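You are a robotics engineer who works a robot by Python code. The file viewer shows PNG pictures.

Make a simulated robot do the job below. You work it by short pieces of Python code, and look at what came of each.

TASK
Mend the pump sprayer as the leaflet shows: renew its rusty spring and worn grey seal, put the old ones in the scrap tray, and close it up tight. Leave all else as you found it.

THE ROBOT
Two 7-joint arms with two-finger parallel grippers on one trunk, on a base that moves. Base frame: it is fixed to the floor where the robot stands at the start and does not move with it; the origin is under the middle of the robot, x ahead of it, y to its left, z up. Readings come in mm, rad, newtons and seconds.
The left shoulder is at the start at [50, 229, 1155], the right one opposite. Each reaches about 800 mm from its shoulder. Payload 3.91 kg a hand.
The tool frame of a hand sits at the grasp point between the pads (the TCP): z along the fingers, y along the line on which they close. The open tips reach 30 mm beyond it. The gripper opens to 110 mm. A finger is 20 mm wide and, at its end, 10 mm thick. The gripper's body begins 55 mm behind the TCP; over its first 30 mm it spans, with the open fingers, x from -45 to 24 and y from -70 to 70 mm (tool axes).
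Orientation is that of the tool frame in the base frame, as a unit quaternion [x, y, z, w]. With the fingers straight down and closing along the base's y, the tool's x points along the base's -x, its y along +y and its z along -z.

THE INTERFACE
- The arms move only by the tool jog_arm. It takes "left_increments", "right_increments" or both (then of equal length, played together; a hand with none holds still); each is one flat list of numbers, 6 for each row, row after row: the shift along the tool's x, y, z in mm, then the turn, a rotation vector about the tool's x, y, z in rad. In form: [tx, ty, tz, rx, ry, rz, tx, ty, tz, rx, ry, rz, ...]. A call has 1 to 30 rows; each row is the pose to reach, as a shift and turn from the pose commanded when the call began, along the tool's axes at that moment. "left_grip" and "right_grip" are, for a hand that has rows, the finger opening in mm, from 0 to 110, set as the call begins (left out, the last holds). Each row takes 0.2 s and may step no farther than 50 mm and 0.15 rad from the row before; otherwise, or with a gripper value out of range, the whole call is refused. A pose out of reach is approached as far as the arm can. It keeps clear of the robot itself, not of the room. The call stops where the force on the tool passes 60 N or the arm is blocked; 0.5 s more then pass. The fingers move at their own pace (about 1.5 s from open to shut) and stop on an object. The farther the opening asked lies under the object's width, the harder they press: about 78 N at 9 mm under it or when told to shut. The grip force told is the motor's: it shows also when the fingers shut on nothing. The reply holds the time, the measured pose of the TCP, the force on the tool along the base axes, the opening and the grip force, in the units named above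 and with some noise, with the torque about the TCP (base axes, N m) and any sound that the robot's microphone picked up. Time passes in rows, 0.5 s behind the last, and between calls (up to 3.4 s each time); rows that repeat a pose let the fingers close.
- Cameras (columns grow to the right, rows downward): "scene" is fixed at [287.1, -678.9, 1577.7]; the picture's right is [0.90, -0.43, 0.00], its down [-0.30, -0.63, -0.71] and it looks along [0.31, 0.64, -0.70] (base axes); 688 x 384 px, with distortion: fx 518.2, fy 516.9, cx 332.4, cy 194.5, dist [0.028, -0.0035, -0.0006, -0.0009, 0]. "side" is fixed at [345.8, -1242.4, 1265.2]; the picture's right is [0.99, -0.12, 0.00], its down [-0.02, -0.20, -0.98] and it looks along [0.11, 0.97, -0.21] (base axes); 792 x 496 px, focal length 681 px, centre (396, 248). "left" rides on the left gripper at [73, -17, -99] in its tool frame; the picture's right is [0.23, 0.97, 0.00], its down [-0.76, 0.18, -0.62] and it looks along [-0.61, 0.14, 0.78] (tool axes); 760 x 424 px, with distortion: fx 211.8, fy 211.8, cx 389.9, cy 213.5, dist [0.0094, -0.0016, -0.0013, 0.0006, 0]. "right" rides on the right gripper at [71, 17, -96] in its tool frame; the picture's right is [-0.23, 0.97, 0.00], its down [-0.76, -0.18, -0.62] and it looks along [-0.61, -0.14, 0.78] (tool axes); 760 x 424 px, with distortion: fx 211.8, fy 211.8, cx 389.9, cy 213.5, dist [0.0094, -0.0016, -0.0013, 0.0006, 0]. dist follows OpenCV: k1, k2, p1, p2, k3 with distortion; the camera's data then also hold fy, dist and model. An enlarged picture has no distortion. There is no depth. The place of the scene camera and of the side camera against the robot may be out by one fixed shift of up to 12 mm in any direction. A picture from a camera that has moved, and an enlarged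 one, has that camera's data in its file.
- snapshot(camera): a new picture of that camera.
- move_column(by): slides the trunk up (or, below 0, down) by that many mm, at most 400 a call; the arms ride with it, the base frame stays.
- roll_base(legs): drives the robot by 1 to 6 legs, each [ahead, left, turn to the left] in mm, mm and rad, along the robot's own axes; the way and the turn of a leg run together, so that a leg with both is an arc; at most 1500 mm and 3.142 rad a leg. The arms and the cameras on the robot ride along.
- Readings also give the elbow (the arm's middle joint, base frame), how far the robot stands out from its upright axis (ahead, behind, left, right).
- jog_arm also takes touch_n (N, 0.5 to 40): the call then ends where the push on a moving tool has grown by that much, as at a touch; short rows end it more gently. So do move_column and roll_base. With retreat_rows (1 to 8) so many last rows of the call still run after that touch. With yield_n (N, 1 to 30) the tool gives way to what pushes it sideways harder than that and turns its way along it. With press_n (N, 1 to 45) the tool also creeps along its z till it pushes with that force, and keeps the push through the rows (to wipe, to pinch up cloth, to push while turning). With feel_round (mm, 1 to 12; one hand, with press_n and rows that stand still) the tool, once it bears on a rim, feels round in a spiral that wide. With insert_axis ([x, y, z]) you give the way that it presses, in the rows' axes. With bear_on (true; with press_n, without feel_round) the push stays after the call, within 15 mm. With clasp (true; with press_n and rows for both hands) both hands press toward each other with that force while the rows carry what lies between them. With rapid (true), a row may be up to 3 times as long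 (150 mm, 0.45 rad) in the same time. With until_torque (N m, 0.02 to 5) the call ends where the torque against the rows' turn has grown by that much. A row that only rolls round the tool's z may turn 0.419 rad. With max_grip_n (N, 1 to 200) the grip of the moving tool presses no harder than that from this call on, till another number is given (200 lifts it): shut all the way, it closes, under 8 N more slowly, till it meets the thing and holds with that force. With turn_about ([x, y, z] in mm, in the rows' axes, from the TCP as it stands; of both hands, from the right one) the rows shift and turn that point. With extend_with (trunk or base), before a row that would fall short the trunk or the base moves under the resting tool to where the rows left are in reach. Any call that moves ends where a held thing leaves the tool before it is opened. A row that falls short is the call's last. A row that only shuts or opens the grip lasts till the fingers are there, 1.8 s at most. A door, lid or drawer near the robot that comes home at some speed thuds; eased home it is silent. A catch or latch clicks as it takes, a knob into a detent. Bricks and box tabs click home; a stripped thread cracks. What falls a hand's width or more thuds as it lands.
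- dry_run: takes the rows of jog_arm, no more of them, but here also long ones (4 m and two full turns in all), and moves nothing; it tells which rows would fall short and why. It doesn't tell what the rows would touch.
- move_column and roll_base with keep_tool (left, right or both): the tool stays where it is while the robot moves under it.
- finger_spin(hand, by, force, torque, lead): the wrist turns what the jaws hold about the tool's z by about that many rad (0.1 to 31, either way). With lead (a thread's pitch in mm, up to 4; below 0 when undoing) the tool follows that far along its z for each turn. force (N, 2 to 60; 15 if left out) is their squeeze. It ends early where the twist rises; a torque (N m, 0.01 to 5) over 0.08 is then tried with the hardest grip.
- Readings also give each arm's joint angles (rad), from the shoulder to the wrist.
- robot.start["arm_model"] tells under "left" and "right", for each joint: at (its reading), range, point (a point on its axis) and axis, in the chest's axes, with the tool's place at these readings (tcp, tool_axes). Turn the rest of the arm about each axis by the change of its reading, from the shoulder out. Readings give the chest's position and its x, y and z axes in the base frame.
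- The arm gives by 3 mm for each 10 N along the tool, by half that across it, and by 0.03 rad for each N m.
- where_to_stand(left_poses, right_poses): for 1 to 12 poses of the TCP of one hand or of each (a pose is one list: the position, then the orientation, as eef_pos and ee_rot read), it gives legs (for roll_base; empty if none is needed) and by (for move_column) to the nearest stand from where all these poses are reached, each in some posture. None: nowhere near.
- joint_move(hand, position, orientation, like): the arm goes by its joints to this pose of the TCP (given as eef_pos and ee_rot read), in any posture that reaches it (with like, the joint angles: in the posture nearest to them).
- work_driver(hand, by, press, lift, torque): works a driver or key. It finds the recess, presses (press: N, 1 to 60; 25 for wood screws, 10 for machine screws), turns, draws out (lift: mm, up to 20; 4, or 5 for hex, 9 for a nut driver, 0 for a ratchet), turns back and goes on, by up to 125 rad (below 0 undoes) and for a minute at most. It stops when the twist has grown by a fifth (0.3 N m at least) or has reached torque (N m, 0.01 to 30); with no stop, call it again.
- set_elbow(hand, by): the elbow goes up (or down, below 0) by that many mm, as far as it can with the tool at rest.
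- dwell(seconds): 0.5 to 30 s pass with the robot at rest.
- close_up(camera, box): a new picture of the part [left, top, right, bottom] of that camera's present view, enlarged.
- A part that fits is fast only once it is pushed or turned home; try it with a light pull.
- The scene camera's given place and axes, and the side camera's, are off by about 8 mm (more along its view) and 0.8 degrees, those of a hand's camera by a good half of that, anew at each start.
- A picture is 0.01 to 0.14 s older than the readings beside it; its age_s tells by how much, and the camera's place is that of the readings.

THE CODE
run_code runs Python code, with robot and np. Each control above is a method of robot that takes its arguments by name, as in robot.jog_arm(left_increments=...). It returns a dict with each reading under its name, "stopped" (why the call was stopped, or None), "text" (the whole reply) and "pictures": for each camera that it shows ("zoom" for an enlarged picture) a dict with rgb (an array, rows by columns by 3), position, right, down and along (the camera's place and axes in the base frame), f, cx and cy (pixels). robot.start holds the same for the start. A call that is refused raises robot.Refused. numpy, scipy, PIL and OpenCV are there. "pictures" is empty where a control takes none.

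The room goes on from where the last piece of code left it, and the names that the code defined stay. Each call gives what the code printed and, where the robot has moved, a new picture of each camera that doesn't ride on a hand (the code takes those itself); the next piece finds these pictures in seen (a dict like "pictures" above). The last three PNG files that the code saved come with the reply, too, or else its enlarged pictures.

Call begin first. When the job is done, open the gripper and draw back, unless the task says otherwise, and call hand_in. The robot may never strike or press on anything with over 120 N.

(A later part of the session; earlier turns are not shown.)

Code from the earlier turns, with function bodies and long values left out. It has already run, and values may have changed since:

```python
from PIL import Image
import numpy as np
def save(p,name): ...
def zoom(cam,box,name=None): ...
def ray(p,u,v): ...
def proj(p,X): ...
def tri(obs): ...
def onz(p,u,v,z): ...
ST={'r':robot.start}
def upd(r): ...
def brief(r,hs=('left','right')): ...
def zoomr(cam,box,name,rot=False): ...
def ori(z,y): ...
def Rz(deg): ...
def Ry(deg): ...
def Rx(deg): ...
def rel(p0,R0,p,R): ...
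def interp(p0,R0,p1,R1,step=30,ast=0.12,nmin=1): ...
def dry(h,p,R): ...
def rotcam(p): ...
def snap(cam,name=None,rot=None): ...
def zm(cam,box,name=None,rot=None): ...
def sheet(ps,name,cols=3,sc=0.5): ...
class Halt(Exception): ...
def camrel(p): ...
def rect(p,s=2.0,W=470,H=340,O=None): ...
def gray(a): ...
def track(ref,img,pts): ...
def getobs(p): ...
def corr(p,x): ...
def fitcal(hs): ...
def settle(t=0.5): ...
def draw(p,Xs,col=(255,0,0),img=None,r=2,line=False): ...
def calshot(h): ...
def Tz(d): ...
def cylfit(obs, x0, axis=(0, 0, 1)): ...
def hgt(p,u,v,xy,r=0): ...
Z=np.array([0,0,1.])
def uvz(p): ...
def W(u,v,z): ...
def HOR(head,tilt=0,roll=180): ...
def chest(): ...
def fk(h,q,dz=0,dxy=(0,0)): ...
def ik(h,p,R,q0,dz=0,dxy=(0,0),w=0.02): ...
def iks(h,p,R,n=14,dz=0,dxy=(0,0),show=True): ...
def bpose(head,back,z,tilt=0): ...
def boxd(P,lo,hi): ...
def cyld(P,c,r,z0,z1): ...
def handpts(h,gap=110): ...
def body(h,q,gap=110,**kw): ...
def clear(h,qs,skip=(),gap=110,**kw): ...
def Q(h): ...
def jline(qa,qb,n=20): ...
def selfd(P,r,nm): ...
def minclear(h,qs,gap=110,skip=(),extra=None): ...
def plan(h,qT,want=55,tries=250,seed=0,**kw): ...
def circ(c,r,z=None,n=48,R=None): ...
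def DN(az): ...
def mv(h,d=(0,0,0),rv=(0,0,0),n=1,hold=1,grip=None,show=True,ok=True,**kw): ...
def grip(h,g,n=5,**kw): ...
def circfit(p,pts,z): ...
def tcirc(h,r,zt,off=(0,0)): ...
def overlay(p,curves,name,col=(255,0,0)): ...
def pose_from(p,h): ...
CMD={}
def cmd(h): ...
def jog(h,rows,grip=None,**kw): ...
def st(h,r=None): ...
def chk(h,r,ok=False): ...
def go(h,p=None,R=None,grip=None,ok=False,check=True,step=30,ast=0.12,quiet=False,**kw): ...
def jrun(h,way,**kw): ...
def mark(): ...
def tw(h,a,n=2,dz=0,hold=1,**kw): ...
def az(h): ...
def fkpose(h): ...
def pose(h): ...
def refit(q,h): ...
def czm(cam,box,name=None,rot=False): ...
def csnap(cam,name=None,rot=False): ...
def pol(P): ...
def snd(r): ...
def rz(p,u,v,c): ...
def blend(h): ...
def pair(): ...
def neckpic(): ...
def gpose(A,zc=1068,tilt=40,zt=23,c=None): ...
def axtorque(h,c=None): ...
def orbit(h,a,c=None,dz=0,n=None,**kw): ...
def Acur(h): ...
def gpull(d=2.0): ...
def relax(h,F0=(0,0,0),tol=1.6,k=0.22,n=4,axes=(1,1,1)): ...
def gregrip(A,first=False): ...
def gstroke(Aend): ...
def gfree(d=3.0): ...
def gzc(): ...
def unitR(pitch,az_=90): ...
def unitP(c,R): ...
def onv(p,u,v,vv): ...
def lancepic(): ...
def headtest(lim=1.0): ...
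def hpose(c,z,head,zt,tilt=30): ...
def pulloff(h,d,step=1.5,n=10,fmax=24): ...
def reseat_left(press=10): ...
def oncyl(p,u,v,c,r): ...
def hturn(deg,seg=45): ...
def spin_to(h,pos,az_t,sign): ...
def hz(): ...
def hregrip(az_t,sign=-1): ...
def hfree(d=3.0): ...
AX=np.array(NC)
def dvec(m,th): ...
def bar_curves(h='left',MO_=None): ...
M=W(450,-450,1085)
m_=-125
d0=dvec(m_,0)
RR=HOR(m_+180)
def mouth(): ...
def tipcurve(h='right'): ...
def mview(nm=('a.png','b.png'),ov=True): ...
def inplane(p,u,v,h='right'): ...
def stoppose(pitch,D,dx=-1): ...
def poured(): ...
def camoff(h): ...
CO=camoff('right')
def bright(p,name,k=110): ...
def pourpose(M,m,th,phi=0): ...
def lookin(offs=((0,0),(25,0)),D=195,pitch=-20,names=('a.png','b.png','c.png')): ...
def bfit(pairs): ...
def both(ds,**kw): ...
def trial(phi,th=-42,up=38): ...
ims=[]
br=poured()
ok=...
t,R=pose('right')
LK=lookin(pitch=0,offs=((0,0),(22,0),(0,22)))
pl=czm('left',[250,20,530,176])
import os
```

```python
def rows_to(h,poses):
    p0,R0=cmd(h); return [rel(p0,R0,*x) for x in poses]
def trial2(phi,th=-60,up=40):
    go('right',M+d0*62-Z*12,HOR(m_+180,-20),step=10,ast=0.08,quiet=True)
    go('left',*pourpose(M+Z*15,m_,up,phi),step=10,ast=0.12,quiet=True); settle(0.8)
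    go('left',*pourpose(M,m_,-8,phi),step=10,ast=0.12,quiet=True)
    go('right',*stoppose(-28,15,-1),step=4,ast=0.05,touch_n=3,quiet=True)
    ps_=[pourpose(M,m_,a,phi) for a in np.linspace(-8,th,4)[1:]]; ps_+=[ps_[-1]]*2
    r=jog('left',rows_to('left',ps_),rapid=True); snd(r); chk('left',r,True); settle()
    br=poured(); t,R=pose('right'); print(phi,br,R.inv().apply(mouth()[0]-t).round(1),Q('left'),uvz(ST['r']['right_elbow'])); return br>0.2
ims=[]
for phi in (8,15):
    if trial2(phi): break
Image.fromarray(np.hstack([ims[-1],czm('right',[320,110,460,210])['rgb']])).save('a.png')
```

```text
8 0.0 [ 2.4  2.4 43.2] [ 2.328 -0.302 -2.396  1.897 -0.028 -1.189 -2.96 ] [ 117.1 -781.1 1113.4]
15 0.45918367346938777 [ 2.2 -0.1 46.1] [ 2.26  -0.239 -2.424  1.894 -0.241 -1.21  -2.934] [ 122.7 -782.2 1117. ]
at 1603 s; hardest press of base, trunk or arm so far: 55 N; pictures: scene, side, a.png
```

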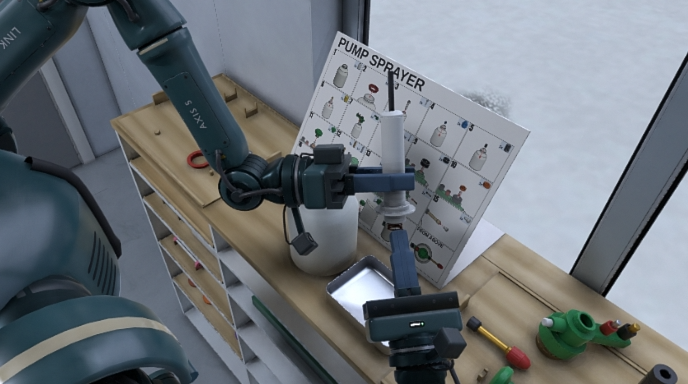

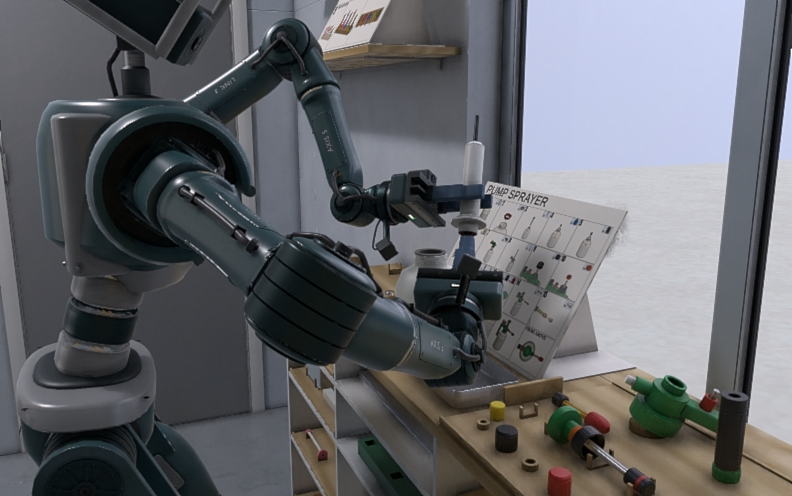

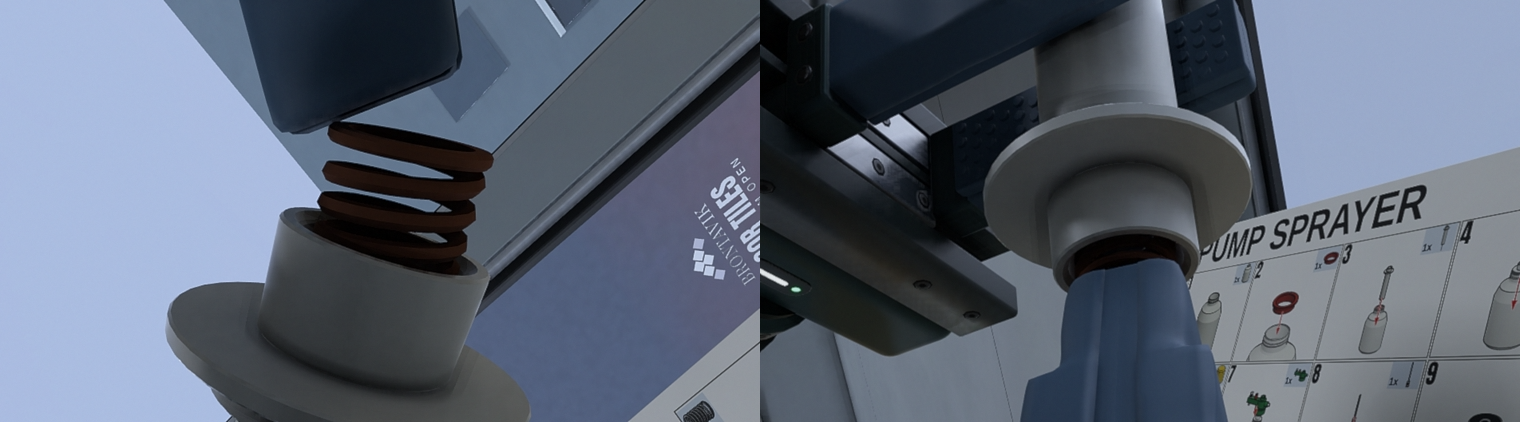

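```python
ims=[]
CMD.pop('left',None); CMD.pop('right',None)
M1=mouth()[0]
go('left',*pourpose(M1,m_,-48,10),step=3,ast=0.04)
go('right',*stoppose(-28,13.5,-0.5),step=2,ast=0.04,touch_n=3)
go('left',*pourpose(M1,m_,-32,3),step=3,ast=0.04); poured()
go('left',*pourpose(M1,m_,-12,0),step=3,ast=0.04); poured()
t,R=pose('right'); print(R.inv().apply(mouth()[0]-t).round(1))
go('right',*stoppose(-8,17,-0.5),step=3,ast=0.04,touch_n=3)
go('left',*pourpose(M1,m_,6,0),step=3,ast=0.04); poured()
go('right',*stoppose(0,18,-0.5),step=3,ast=0.04,touch_n=3)
a,b=mview()
Image.fromarray(np.hstack(ims[:2])).save('c.png')
```

```text
left uvz [ 467.8 -417.9 1125.1] err [ 0.2 -0.1 -1.5] ang 0.001 F [-0.1  0.1 -0.5] gap 26.9 gf 45.3 elb [ 301. -105. 1341.] 
right uvz [ 427.9 -480.5 1064.5] err [ 0.3  1.5 -0.3] ang 0.006 F [-0.8 -1.1 -0.5] gap 0.2 gf 33.0 elb [ 121. -782. 1116.] 
left uvz [ 473.4 -409.8 1115.1] err [ 0.6  0.3 -0.1] ang 0.002 F [-0.  -0.1 -0.6] gap 26.9 gf 45.6 elb [ 318.  -90. 1324.] 
left uvz [ 476.  -405.  1096.3] err [-0.6 -0.4 -1.4] ang 0.006 F [ 0.2  0.4 -0.7] gap 26.9 gf 45.1 elb [ 337.  -64. 1290.] 
[ 2.   0.2 41.7]
right uvz [ 422.3 -488.7 1077.8] err [ 0.3  0.2 -0.6] ang 0.006 F [ 0.   0.1 -0.1] gap 0.2 gf 33.3 elb [  78. -798. 1158.] 
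left uvz [ 475.6 -404.8 1081.1] err [-1.4 -0.8  0.3] ang 0.005 F [ 0.1 -0.  -0.3] gap 26.9 gf 45.7 elb [ 349.  -49. 1249.] 
right uvz [ 421.  -491.  1087.3] err [ 0.6 -0.3  0.3] ang 0.005 F [ 0.4 -0.2 -0.3] gap 0.2 gf 33.3 elb [  68. -798. 1171.] 
mouth in right tool [ 0.4 -0.6 47.8] dir [ 0.102 -0.003 -0.995]
at 1618 s; hardest press of base, trunk or arm so far: 55 N; pictures: scene, side, a.png, b.png, c.png
```

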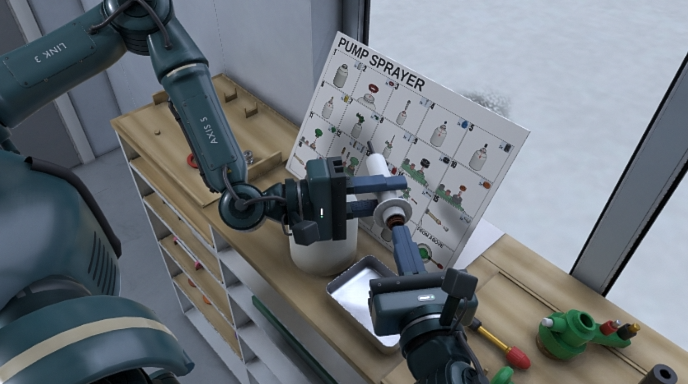

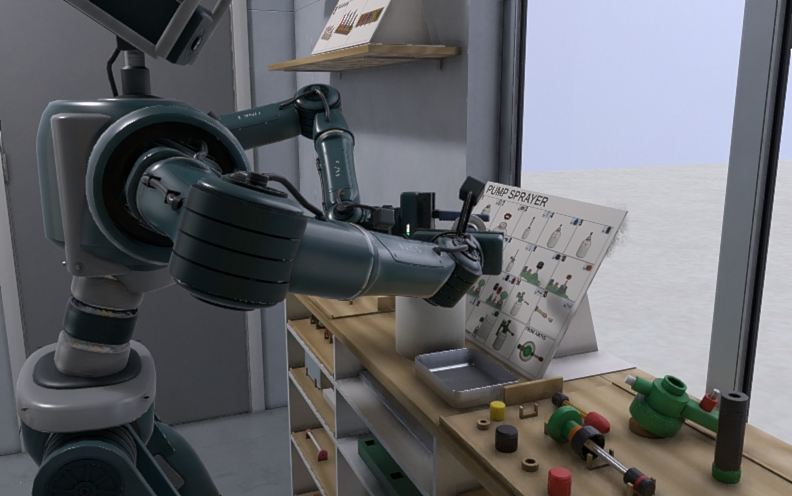

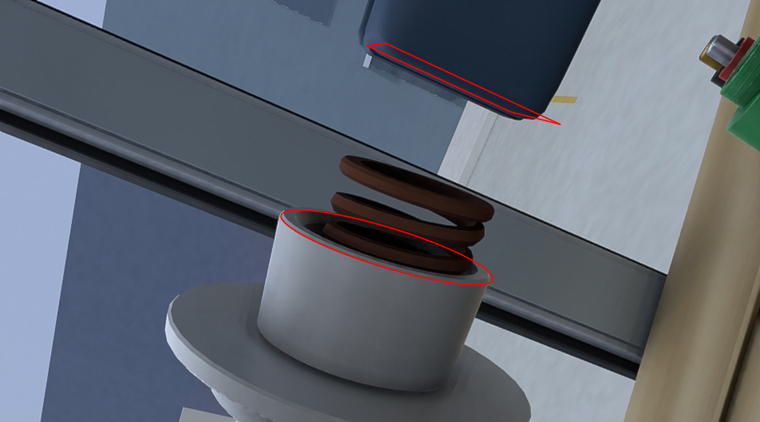

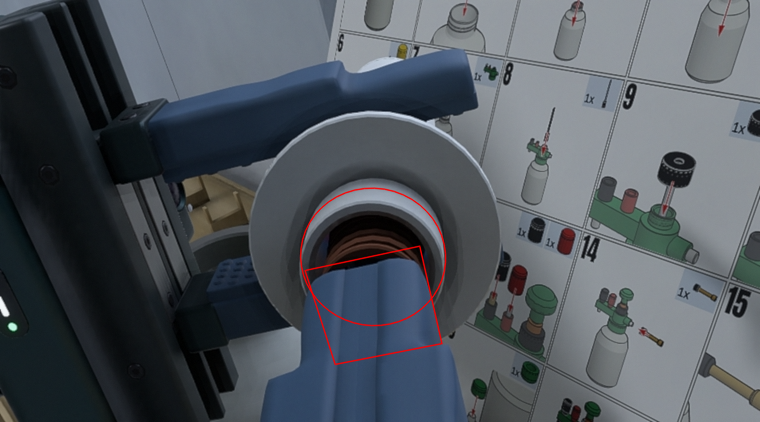

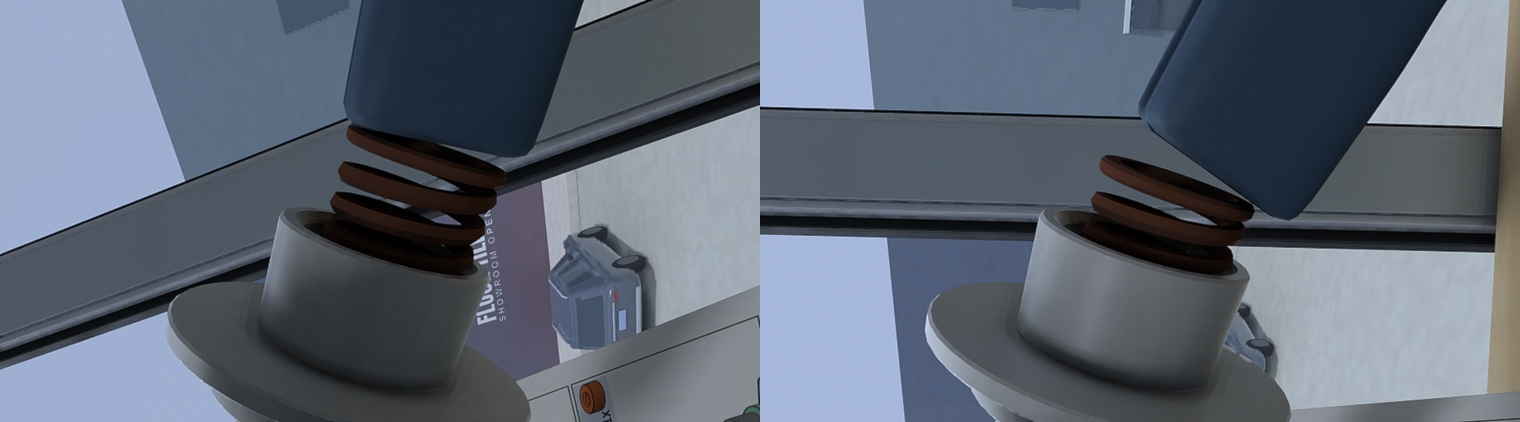

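```python
grip('right',36,n=4)
go('left',*pourpose(M1,m_,10,0),step=3,ast=0.04)
go('right',*stoppose(9,7,-1.0),step=3,ast=0.04,touch_n=2)
for k in range(3):
    t,R=pose('right'); mo=R.inv().apply(mouth()[0]-t); print(mo.round(1))
    e=mo-[1.0,0,33.3]
    if np.abs(e).max()<0.9: break
    mv('right',R.apply(e),n=2,show=False,touch_n=2); settle()
a,b=mview()
grip('right',5,n=7,max_grip_n=20); settle(); st('right'); st('left')
a=czm('right',[320,110,460,210],'c.png')
```

```text
right uvz [ 421.1 -491.  1087.2] F [-0.1 -0.1  0.2] T [0.   0.01 0.01] gap 35.8 gf 0.0 
left uvz [ 477.6 -404.4 1076.9] err [ 1.   0.1 -0.1] ang 0.004 F [-0.   0.1 -0.6] gap 26.9 gf 45.2 elb [ 353.  -43. 1240.] 
right uvz [ 429.8 -480.4 1090.9] err [ 0.6  0.2 -0.9] ang 0.007 F [ 0.1 -0.3 -0. ] gap 35.8 gf 0.1 elb [  75. -798. 1169.] 
[ 1.8 -0.2 36.2]
[-0.5  0.4 34.9]
[ 1.  -1.9 31.3]
mouth in right tool [ 1.8  1.6 33.1] dir [ 0.015 -0.002 -1.   ]
right uvz [ 430.2 -476.8 1090.6] F [-0.  -0.1 -0.1] T [ 0.03 -0.04  0.  ] gap 18.8 gf 17.9 
right uvz [ 430.2 -476.8 1090.6] F [0.4 0.4 0.2] T [-0.01  0.01  0.01] gap 18.8 gf 17.9 
left uvz [ 477.5 -404.6 1077. ] F [-0.1 -0.2 -0.6] T [0. 0. 0.] gap 26.9 gf 45.4
at 1630 s; hardest press of base, trunk or arm so far: 55 N; pictures: scene, side, a.png, b.png, c.png
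```

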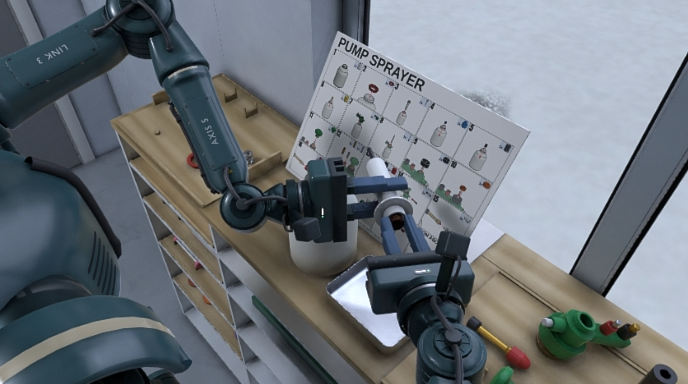

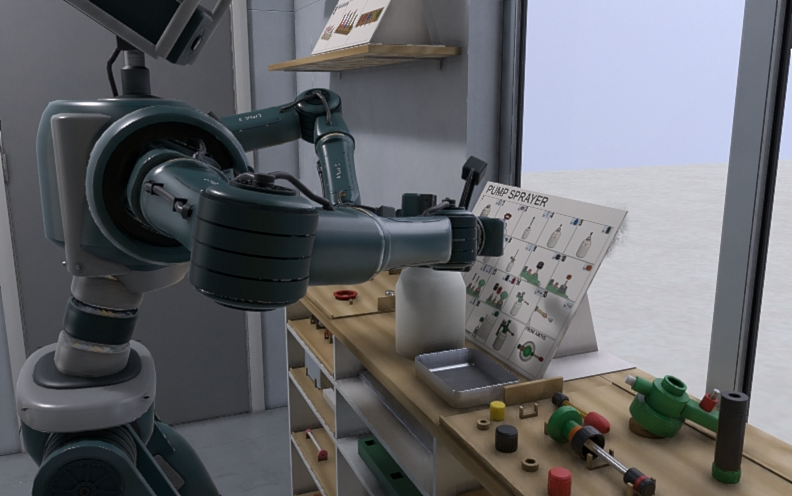

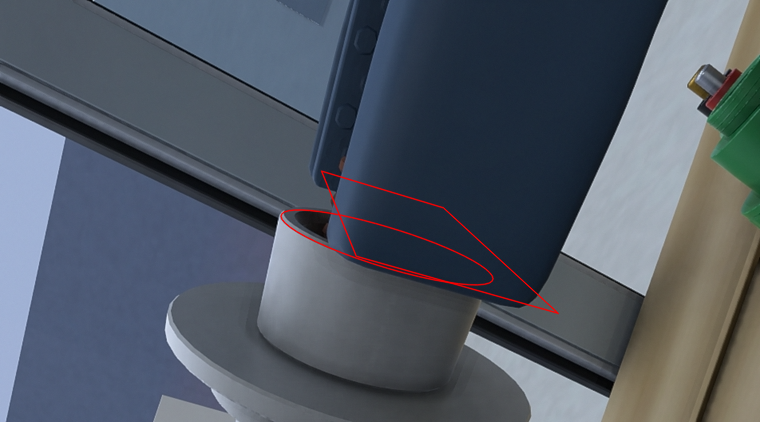

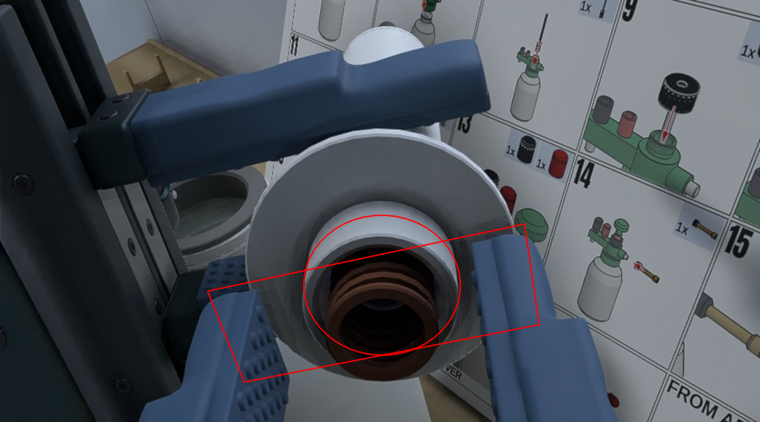

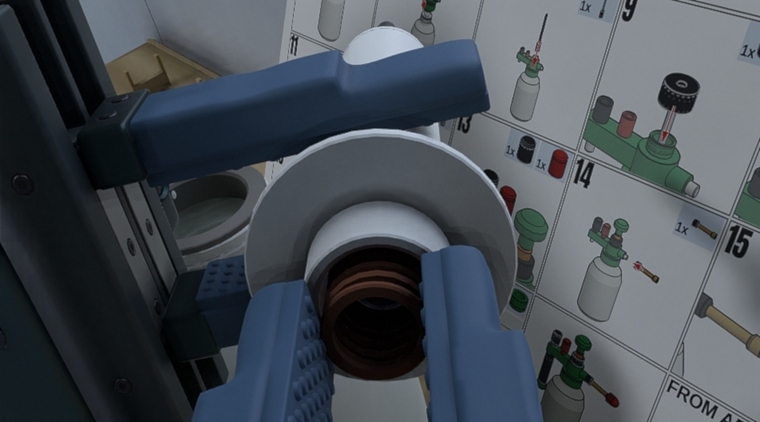

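```python
ims=[]; CMD.pop('right',None)
dd=mouth()[1]; t0,R0=pose('right')
for s in (7,14,24):
    go('right',t0+dd*s,R0,step=3,touch_n=3); ims.append(czm('left',[340,10,500,140])['rgb'])
Image.fromarray(np.vstack([np.hstack([ims[0],ims[1]]),np.hstack([ims[2],czm('right',[320,110,460,210])['rgb']])])).save('a.png')
```

```text
right uvz [ 426.4 -483.7 1092.7] err [ 0.2 -1.3  0.9] ang 0.002 F [-0.2 -0.1  0.1] gap 18.8 gf 17.3 elb [  70. -798. 1171.] 
right uvz [ 422.  -489.  1092.9] err [-0.2 -0.9 -0.1] ang 0.002 F [0.4 0.2 0.1] gap 18.8 gf 17.7 elb [  60. -798. 1173.] 
right uvz [ 415.9 -497.4 1095.3] err [-0.7 -1.2  0.5] ang 0.001 F [ 0.3 -0.5  0. ] gap 18.8 gf 17.8 elb [  51. -797. 1178.]
at 1635 s; hardest press of base, trunk or arm so far: 55 N; pictures: scene, side, a.png
```

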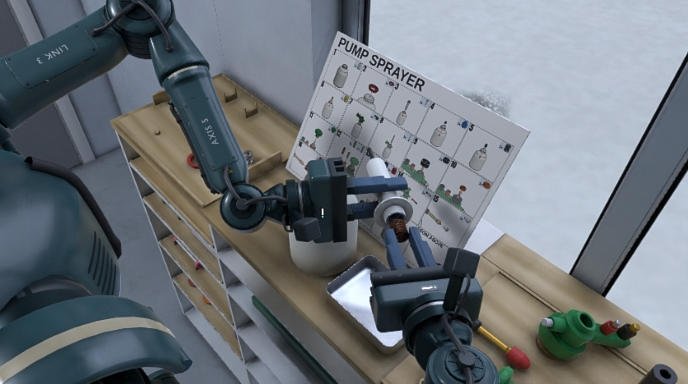

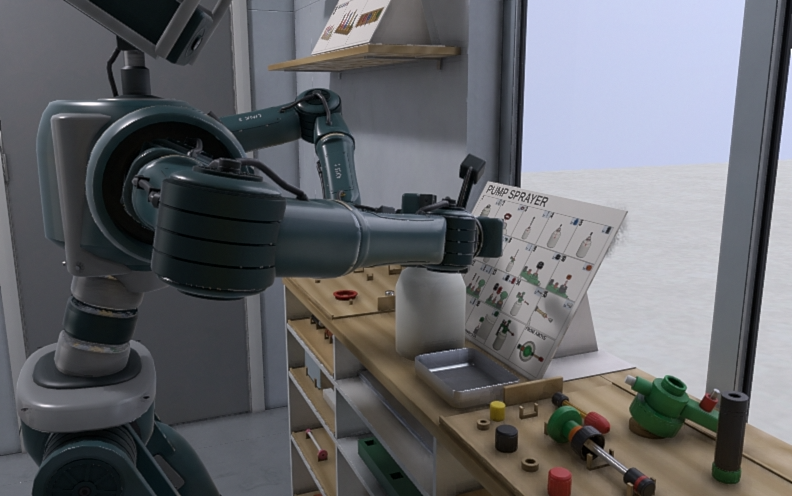

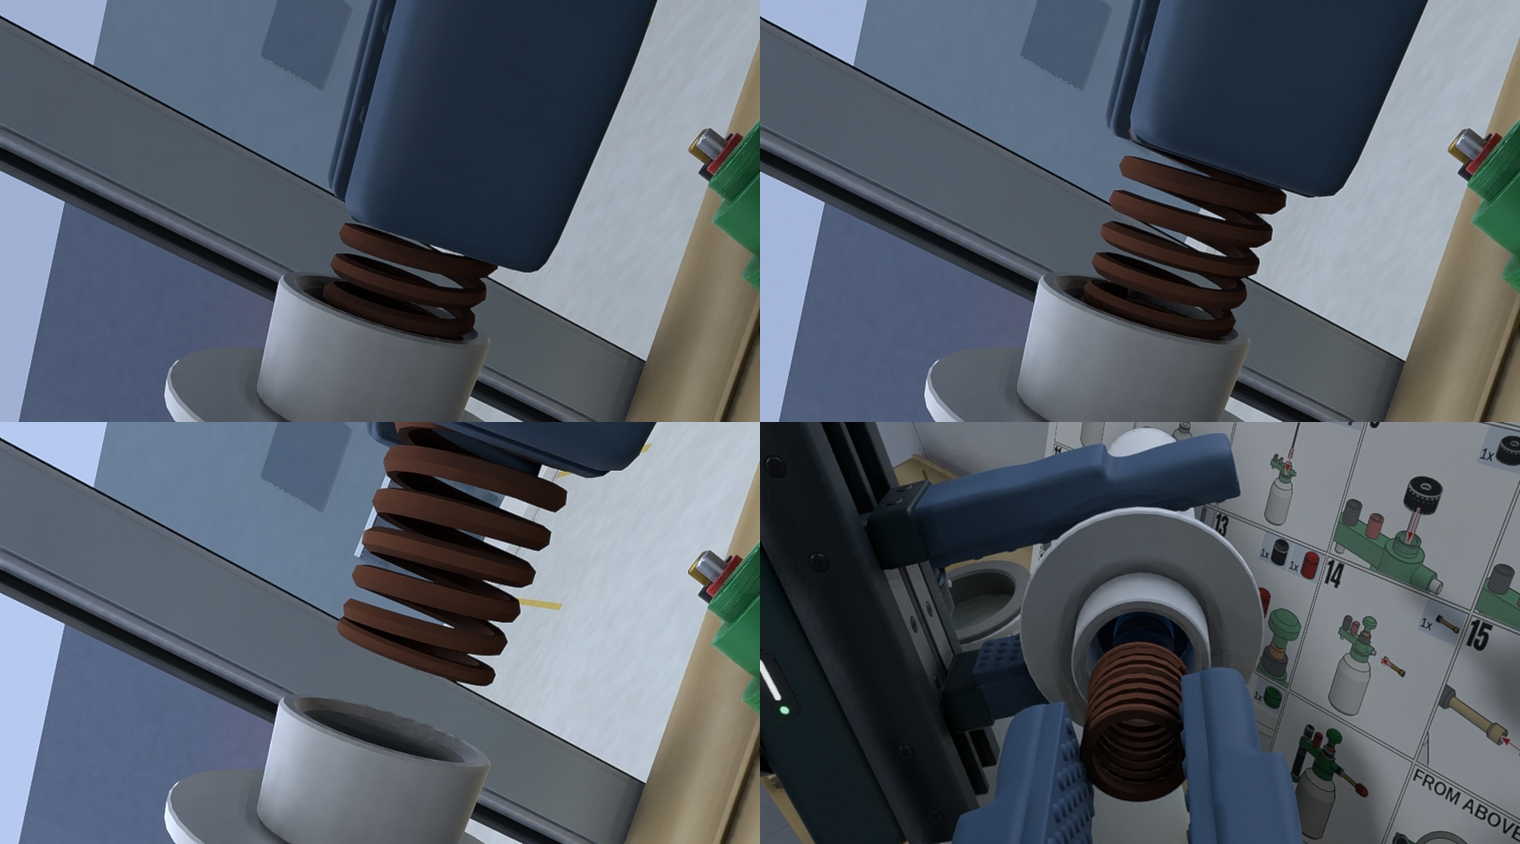

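```python
go('right',M+d0*130,RR,step=15)
go('left',*pourpose(M+Z*10,m_,32),step=8,ast=0.04); settle(1)
go('left',*pourpose(W(455,-420,1200),m_,55),step=15,ast=0.06)
go('left',*pourpose(W(465,-280,1250),m_,90),step=20,ast=0.08)
go('left',*pourpose(W(440,-110,1200),-115,90),step=20,ast=0.08); print(Q('left'),clear('left',Q('left')))
go('right',W(410,-560,1040),HOR(55,45),step=25,ast=0.1)
go('right',W(455,-470,980),DN(70),step=25,ast=0.1); print(Q('right'))
pa=csnap('right','a.png')
```

```text
right uvz [ 374.6 -557.  1086.7] err [-0.9 -0.5  1.7] ang 0.007 F [-0.1  0.   0. ] gap 18.8 gf 17.7 elb [  -2. -793. 1197.] 
left uvz [ 472.9 -409.6 1066.6] err [-0.   0.6  1. ] ang 0.004 F [ 0.2  0.2 -0.7] gap 26.9 gf 45.5 elb [ 359.  -34. 1200.] 
left uvz [ 467.4 -394.  1154.9] err [-1.9 -1.4 -0.2] ang 0.003 F [ 0.1 -0.6 -0.4] gap 26.9 gf 45.4 elb [ 356.    7. 1219.] 
left uvz [ 460.6 -276.7 1195.2] err [-0.8  1.6 -0.4] ang 0.002 F [-0.1 -0.  -0.5] gap 26.9 gf 45.5 elb [ 314.  136. 1186.] 
Traceback (most recent call last):
  File "code177", line 6, in <module>
    go('left',*pourpose(W(440,-110,1200),-115,90),step=20,ast=0.08); print(Q('left'),clear('left',Q('left')))
    ~~^^^^^^^^^^^^^^^^^^^^^^^^^^^^^^^^^^^^^^^^^^^^^^^^^^^^^^^^^^^^^
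  File "code48", line 47, in go
    if 'every row' not in t: raise Halt('dry: '+t)
                             ^^^^^^^^^^^^^^^^^^^^^
Halt: dry: left hand would fall short: row 3 (row 3: joint 4 at its end (1 is at the shoulder); short by 37.0 mm and 0.035 rad; the last pose is in reach with the trunk moved by 50.0 mm; with extend_with the robot looks for a place from which the rows are in reach)
at 1646 s; hardest press of base, trunk or arm so far: 55 N; pictures: scene, side
```

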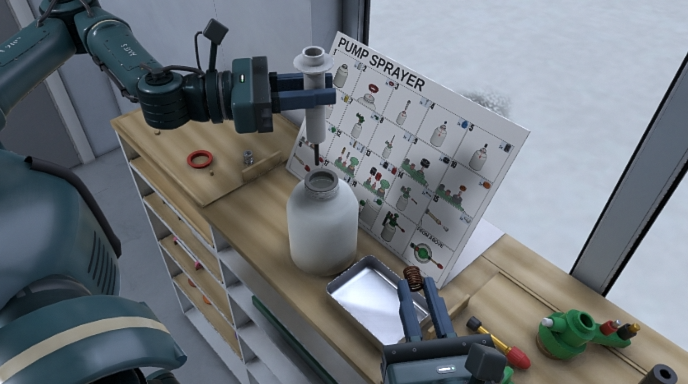

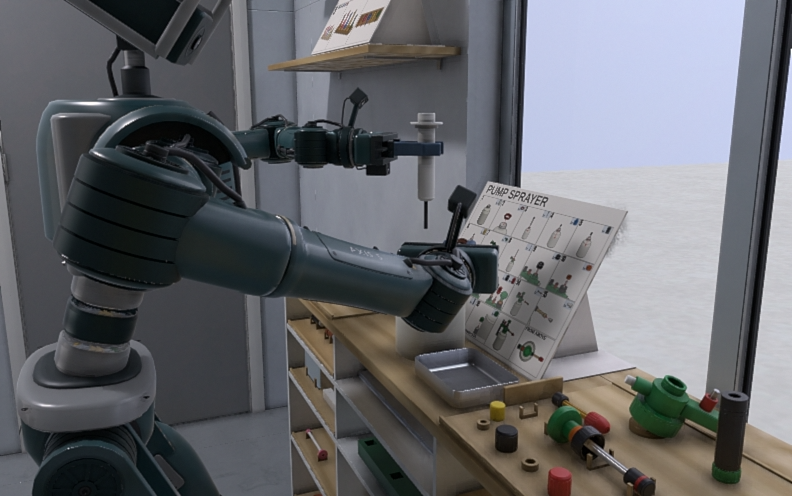

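```python
PARK=pourpose(W(530,-100,1150),-120,90)
q,e,a=ik('left',*PARK,Q('left')); print(q.round(2),e,clear('left',q),uvz(fk('left',q)[2][3]))
go('left',*pourpose(W(510,-160,1230),-120,90),step=20,ast=0.08)
go('left',*PARK,step=20,ast=0.08); print(Q('left'),clear('left',Q('left')))
go('right',W(410,-560,1040),HOR(55,45),step=25,ast=0.1)
go('right',W(455,-470,980),DN(80),step=25,ast=0.1); print(Q('right'))
pa=csnap('right','a.png')
```

```text
[ 1.28  1.14 -1.53  2.16 -0.42 -0.53 -1.34] 0.0010409092927049029 {'neck': (78, 'hand')} [ 194.5  243.2 1134.4]
left uvz [ 506.9 -158.3 1174.4] err [ 0.7  0.2 -1.2] ang 0.002 F [ 0.2  0.3 -0.5] gap 26.9 gf 45.5 elb [ 238.  217. 1173.] 
left uvz [ 525.8  -99.8 1095. ] err [-0.5 -1.2 -0.7] ang 0.004 F [ 0.4  0.1 -0.5] gap 26.8 gf 45.6 elb [ 194.  243. 1129.] 
[ 1.239  1.129 -1.485  2.161 -0.408 -0.529 -1.372] {'neck': (78, 'hand')}
right uvz [ 410.2 -558.6 1038. ] err [ 0.2  1.4 -2. ] ang 0.002 F [ 0.1 -0.  -0.1] gap 18.8 gf 18.1 elb [  61. -795. 1182.] 
right uvz [ 452.  -469.   979.6] err [-3.   1.  -0.4] ang 0.004 F [-0.  -0.2  0. ] gap 18.8 gf 17.8 elb [ 266. -697. 1102.] 
[ 1.197  0.789 -1.107  1.831 -1.784  1.815 -0.445]
at 1656 s; hardest press of base, trunk or arm so far: 55 N; pictures: scene, side, a.png
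```

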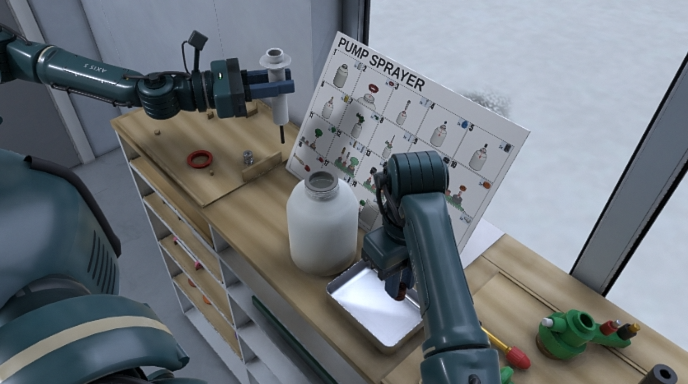

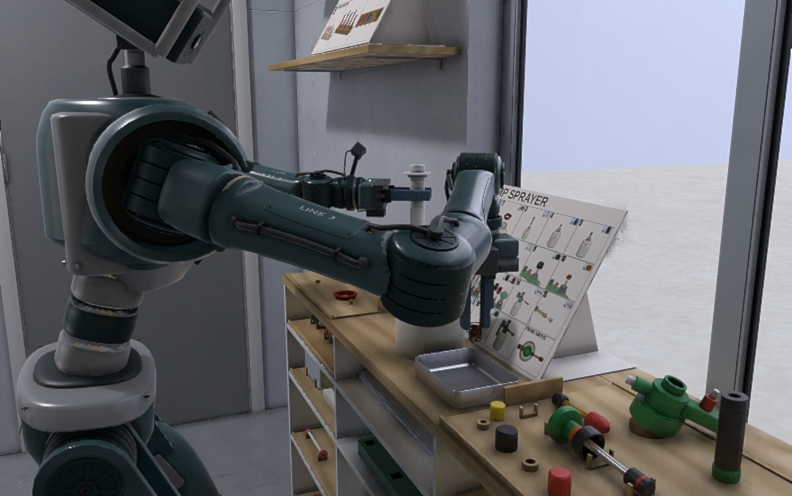

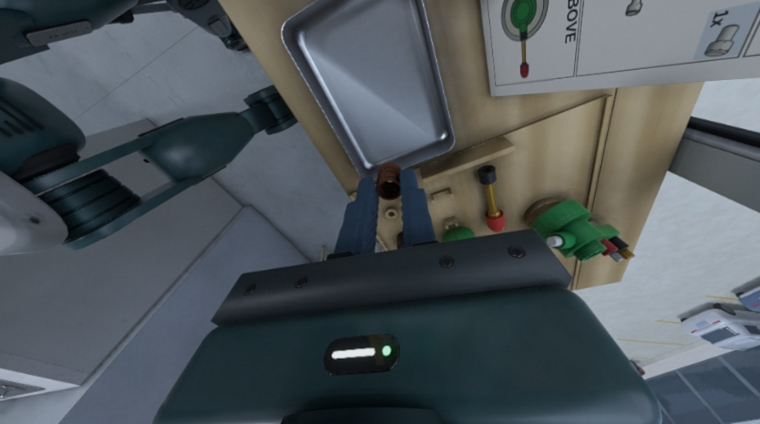

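```python
go('right',W(458,-472,910),DN(80),step=12,touch_n=3)
go('right',W(458,-472,888),DN(80),step=1.5,touch_n=1.5,ok=True)
grip('right',40,n=4); CMD.pop('right',None)
go('right',W(458,-472,990),DN(80),step=15)
pa=csnap('right','a.png')
go('right',W(470,-400,1110),DN(120),step=25,grip=75)
R=DN(120); p=np.array([*AX,1200])-R.apply(CO)
go('right',p,R,step=25)
pa=csnap('right'); c=np.ravel(proj(pa,[*AX,1020])); print(c)
pz=czm('right',[int(c[0]-90),max(0,int(c[1]-52)),int(c[0]+90),max(0,int(c[1]-52))+100],'b.png')
ps=czm('side',[405,232,455,272],'c.png')
```

```text
right uvz [ 460.  -473.4  909.5] err [ 2.  -1.4 -0.5] ang 0.006 F [-0.   0.1 -0.2] gap 18.8 gf 17.6 elb [ 255. -694. 1075.] 
right uvz [ 458.  -472.2  892.9] err [-0.  -0.2  4.9] ang 0.007 F [-0.3  0.  -0.1] gap 18.8 gf 17.7 elb [ 254. -692. 1070.] STOP stopped in row 15 (right hand): the force on the tool changed by as much as was 
right uvz [ 458.7 -472.1  892.4] F [-0.2  0.1  0.1] T [-0.02  0.02  0.  ] gap 39.8 gf 0.1 
right uvz [ 459.1 -471.5  988.7] err [ 1.1  0.5 -1.3] ang 0.005 F [ 0.   0.1 -0.1] gap 39.8 gf 0.2 elb [ 270. -696. 1113.] 
right uvz [ 468.7 -399.9 1110.6] err [-1.3  0.1  0.6] ang 0.009 F [0.  0.2 0.2] gap 74.8 gf 0.0 elb [ 308. -644. 1232.] 
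right uvz [ 498.1 -353.1 1090.3] err [ 1.2  0.6 -1. ] ang 0.008 F [ 0.2  0.1 -0.2] gap 74.8 gf 0.1 elb [ 334. -600. 1226.] 
[388.8016187   42.95589313]
at 1671 s; hardest press of base, trunk or arm so far: 55 N; pictures: scene, side, a.png, b.png, c.png
```

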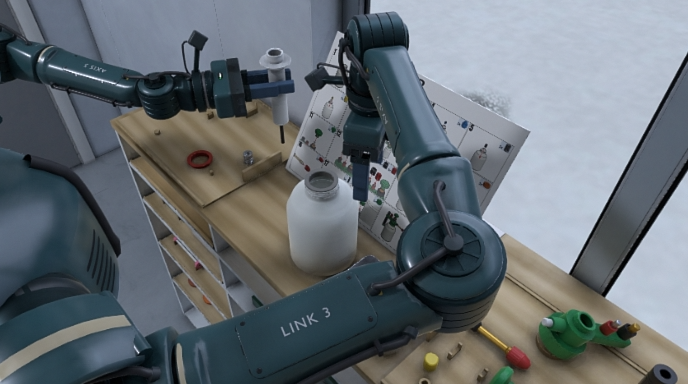

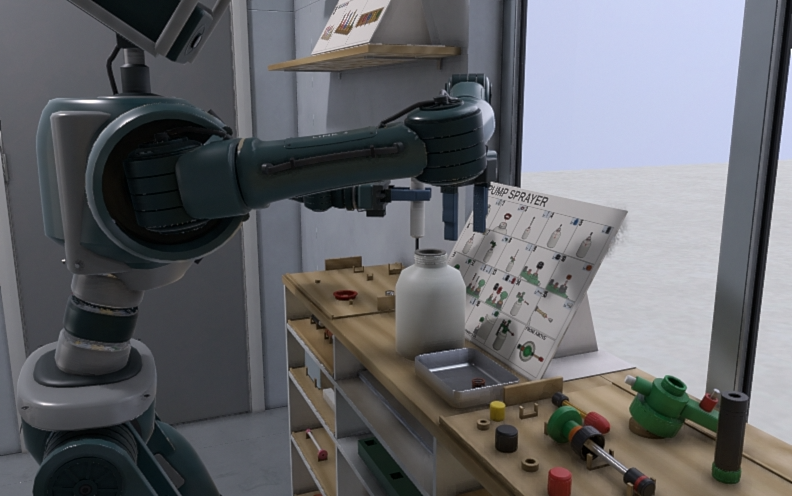

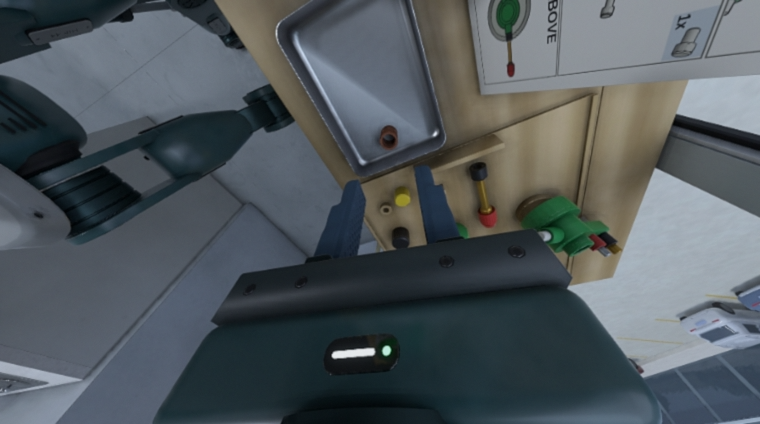

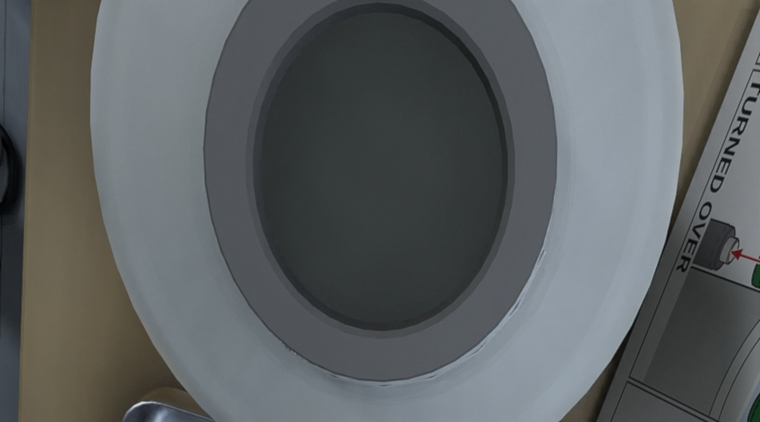

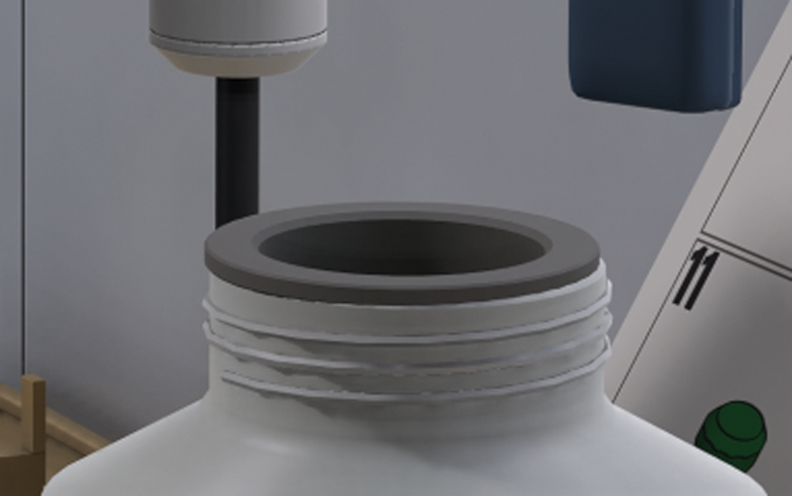

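```python
x,e=circfit(pz,[(204,150),(557,148),(382,380),(250,297),(515,303),(235,25),(526,25)],1020); print(uvz([*x[:2],1020]),x[2],e)
x2,e=circfit(pz,[(254,160),(514,160),(382,330),(382,3)],1019); print(uvz([*x2[:2],1020]),x2[2],e)
SC=x[:2]
def fine(h,p,R=None,tol=0.7,n=4,**kw):
    "trim the measured pose onto p"
    for k in range(n):
        e=np.asarray(p)-pose(h)[0]
        if np.abs(e).max()<tol: break
        CMD.pop(h,None); mv(h,e,n=1,show=False,**kw); settle()
    print(h,'fine',uvz(pose(h)[0]),'err',uvz(pose(h)[0]-p))
go('right',[*SC,1065],DN(120),grip=2,step=15)
go('right',[*SC,1040],DN(120),step=5,touch_n=3)
a=czm('right',[310,110,470,230],'a.png'); ps=czm('side',[405,232,455,272],'c.png')
```

```text
[ 474.8 -275.4 1020. ] 27.1 0.4
[ 475.1 -275.2 1020. ] 20.0 0.2
right uvz [ 476.9 -273.1 1064.8] err [ 2.2  2.3 -0.2] ang 0.003 F [0.5 0.1 0.1] gap 42.1 gf 0.2 elb [ 353. -540. 1216.] 
right uvz [ 474.1 -276.1 1051. ] F [ 0.4 -1.2  0.5] T [-0.02  0.01  0.01] gap 17.9 gf 0.0 STOP stopped in row 5 (right hand): the force on the tool changed by as much as was asked; the 
Traceback (most recent call last):
  File "code180", line 13, in <module>
    go('right',[*SC,1040],DN(120),step=5,touch_n=3)
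    ~~^^^^^^^^^^^^^^^^^^^^^^^^^^^^^^^^^^^^^^^^^^^^^
  File "code48", line 51, in go
    r=jog(h,[rel(p0,R0,*x) for x in w],grip,**kw); chk(h,r,ok)
                                                   ~~~^^^^^^^^
  File "code48", line 41, in chk
    st(h,r); raise Halt(str(r['stopped']))
             ^^^^^^^^^^^^^^^^^^^^^^^^^^^^^
Halt: stopped in row 5 (right hand): the force on the tool changed by as much as was asked; the commanded pose now lies on the row's line, as far along as the tool got
at 1675 s; hardest press of base, trunk or arm so far: 55 N; pictures: scene, side
```

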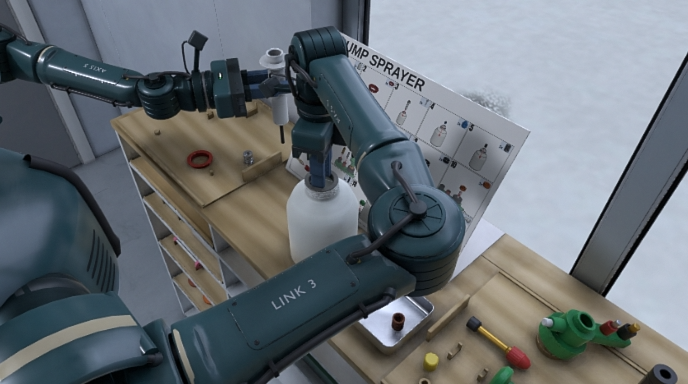

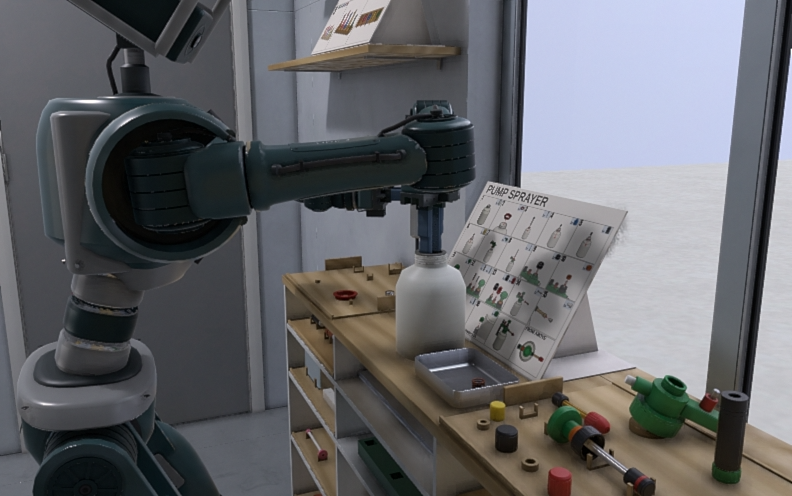

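```python
CMD.pop('right',None)
mv('right',Z*4,n=1,grip=2,hold=5,max_grip_n=200)
go('right',[*SC,1041],DN(120),step=4,touch_n=3)
fine('right',[*SC,1041])
ps=czm('side',[405,232,455,272],'c.png')
for g in (10,14,17.5):
    grip('right',g,n=4); settle(); st('right')
a=czm('right',[310,110,470,230],'a.png')
```

```text
right uvz [ 474.5 -277.2 1054.7] F [-0.   0.1 -0. ] T [-0.01 -0.03 -0.03] gap 0.2 gf 0.2 
right uvz [ 473.6 -276.3 1039.6] err [-1.2 -1.  -1.4] ang 0.003 F [-0.5  0.   0.2] gap 0.2 gf 0.1 elb [ 354. -547. 1201.] 
right fine [ 475.3 -274.8 1041.4] err [0.6 0.5 0.4]
right uvz [ 475.3 -275.8 1040.7] F [ 0.1  0.1 -0. ] T [-0.03 -0.   -0.02] gap 10.6 gf 0.0 
right uvz [ 475.4 -275.8 1040.7] F [-0.   0.2 -0. ] T [ 0.02 -0.01 -0.01] gap 10.6 gf 0.1 
right uvz [ 475.4 -275.8 1040.8] F [ 0.2 -0.1  0.1] T [-0.02  0.04 -0.01] gap 14.0 gf 0.0 
right uvz [ 475.4 -275.8 1040.8] F [-0.1  0.2 -0.2] T [-0.   -0.01 -0.01] gap 14.0 gf 0.2 
right uvz [ 475.4 -275.7 1040.8] F [-0.  -0.   0.3] T [ 0.01 -0.01  0.  ] gap 15.0 gf 0.0 
right uvz [ 475.4 -275.7 1040.8] F [-0.   0.1  0.2] T [ 0.02 -0.01  0.03] gap 15.0 gf 0.1
at 1685 s; hardest press of base, trunk or arm so far: 55 N; pictures: scene, side, c.png, a.png
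```

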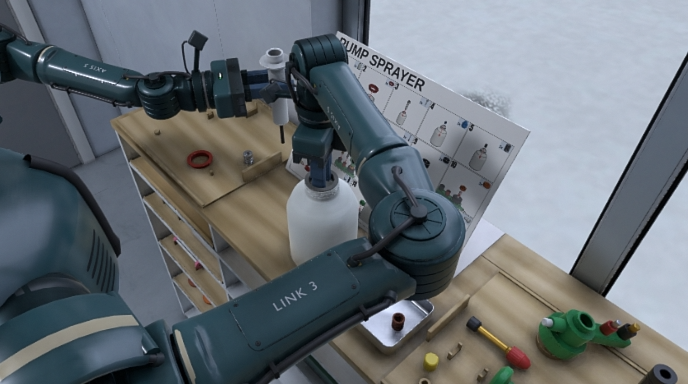

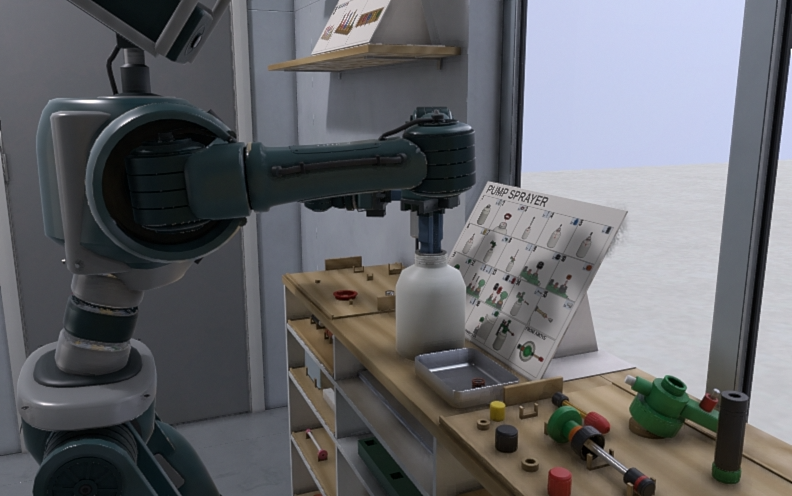

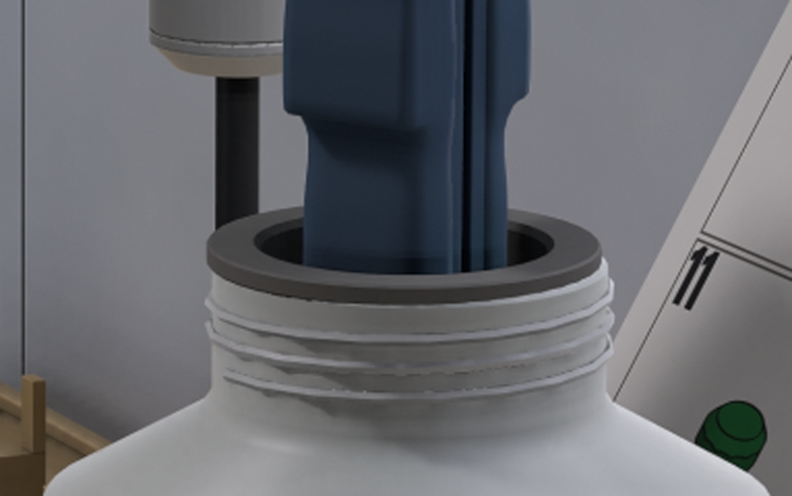

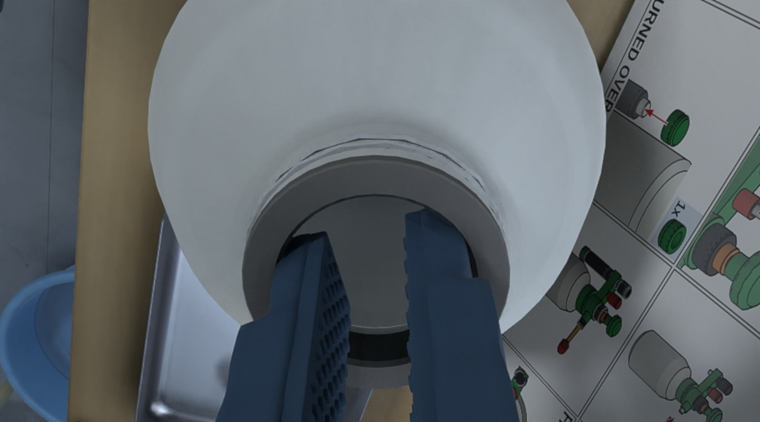

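```python
for k in range(3):
    mv('right',Z*2.5,n=2,show=False); settle(); st('right')
    if ST['r']['right_mean force'][2]<-1.2: break
ps=czm('side',[405,232,455,272],'c.png'); ps2=czm('side',[380,240,480,365],'b.png')
```

```text
right uvz [ 475.7 -275.6 1043.5] F [-0.8  0.5 -0.4] T [-0.02 -0.    0.  ] gap 15.1 gf 0.1 
right uvz [ 476.6 -275.4 1045.7] F [-0.4  0.4 -0.1] T [-0.02  0.05  0.01] gap 15.1 gf 0.0 
right uvz [ 476.4 -275.9 1048. ] F [ 0.1 -0.3  0. ] T [ 0.    0.   -0.01] gap 15.1 gf 0.1
at 1688 s; hardest press of base, trunk or arm so far: 55 N; pictures: scene, side, c.png, b.png
```

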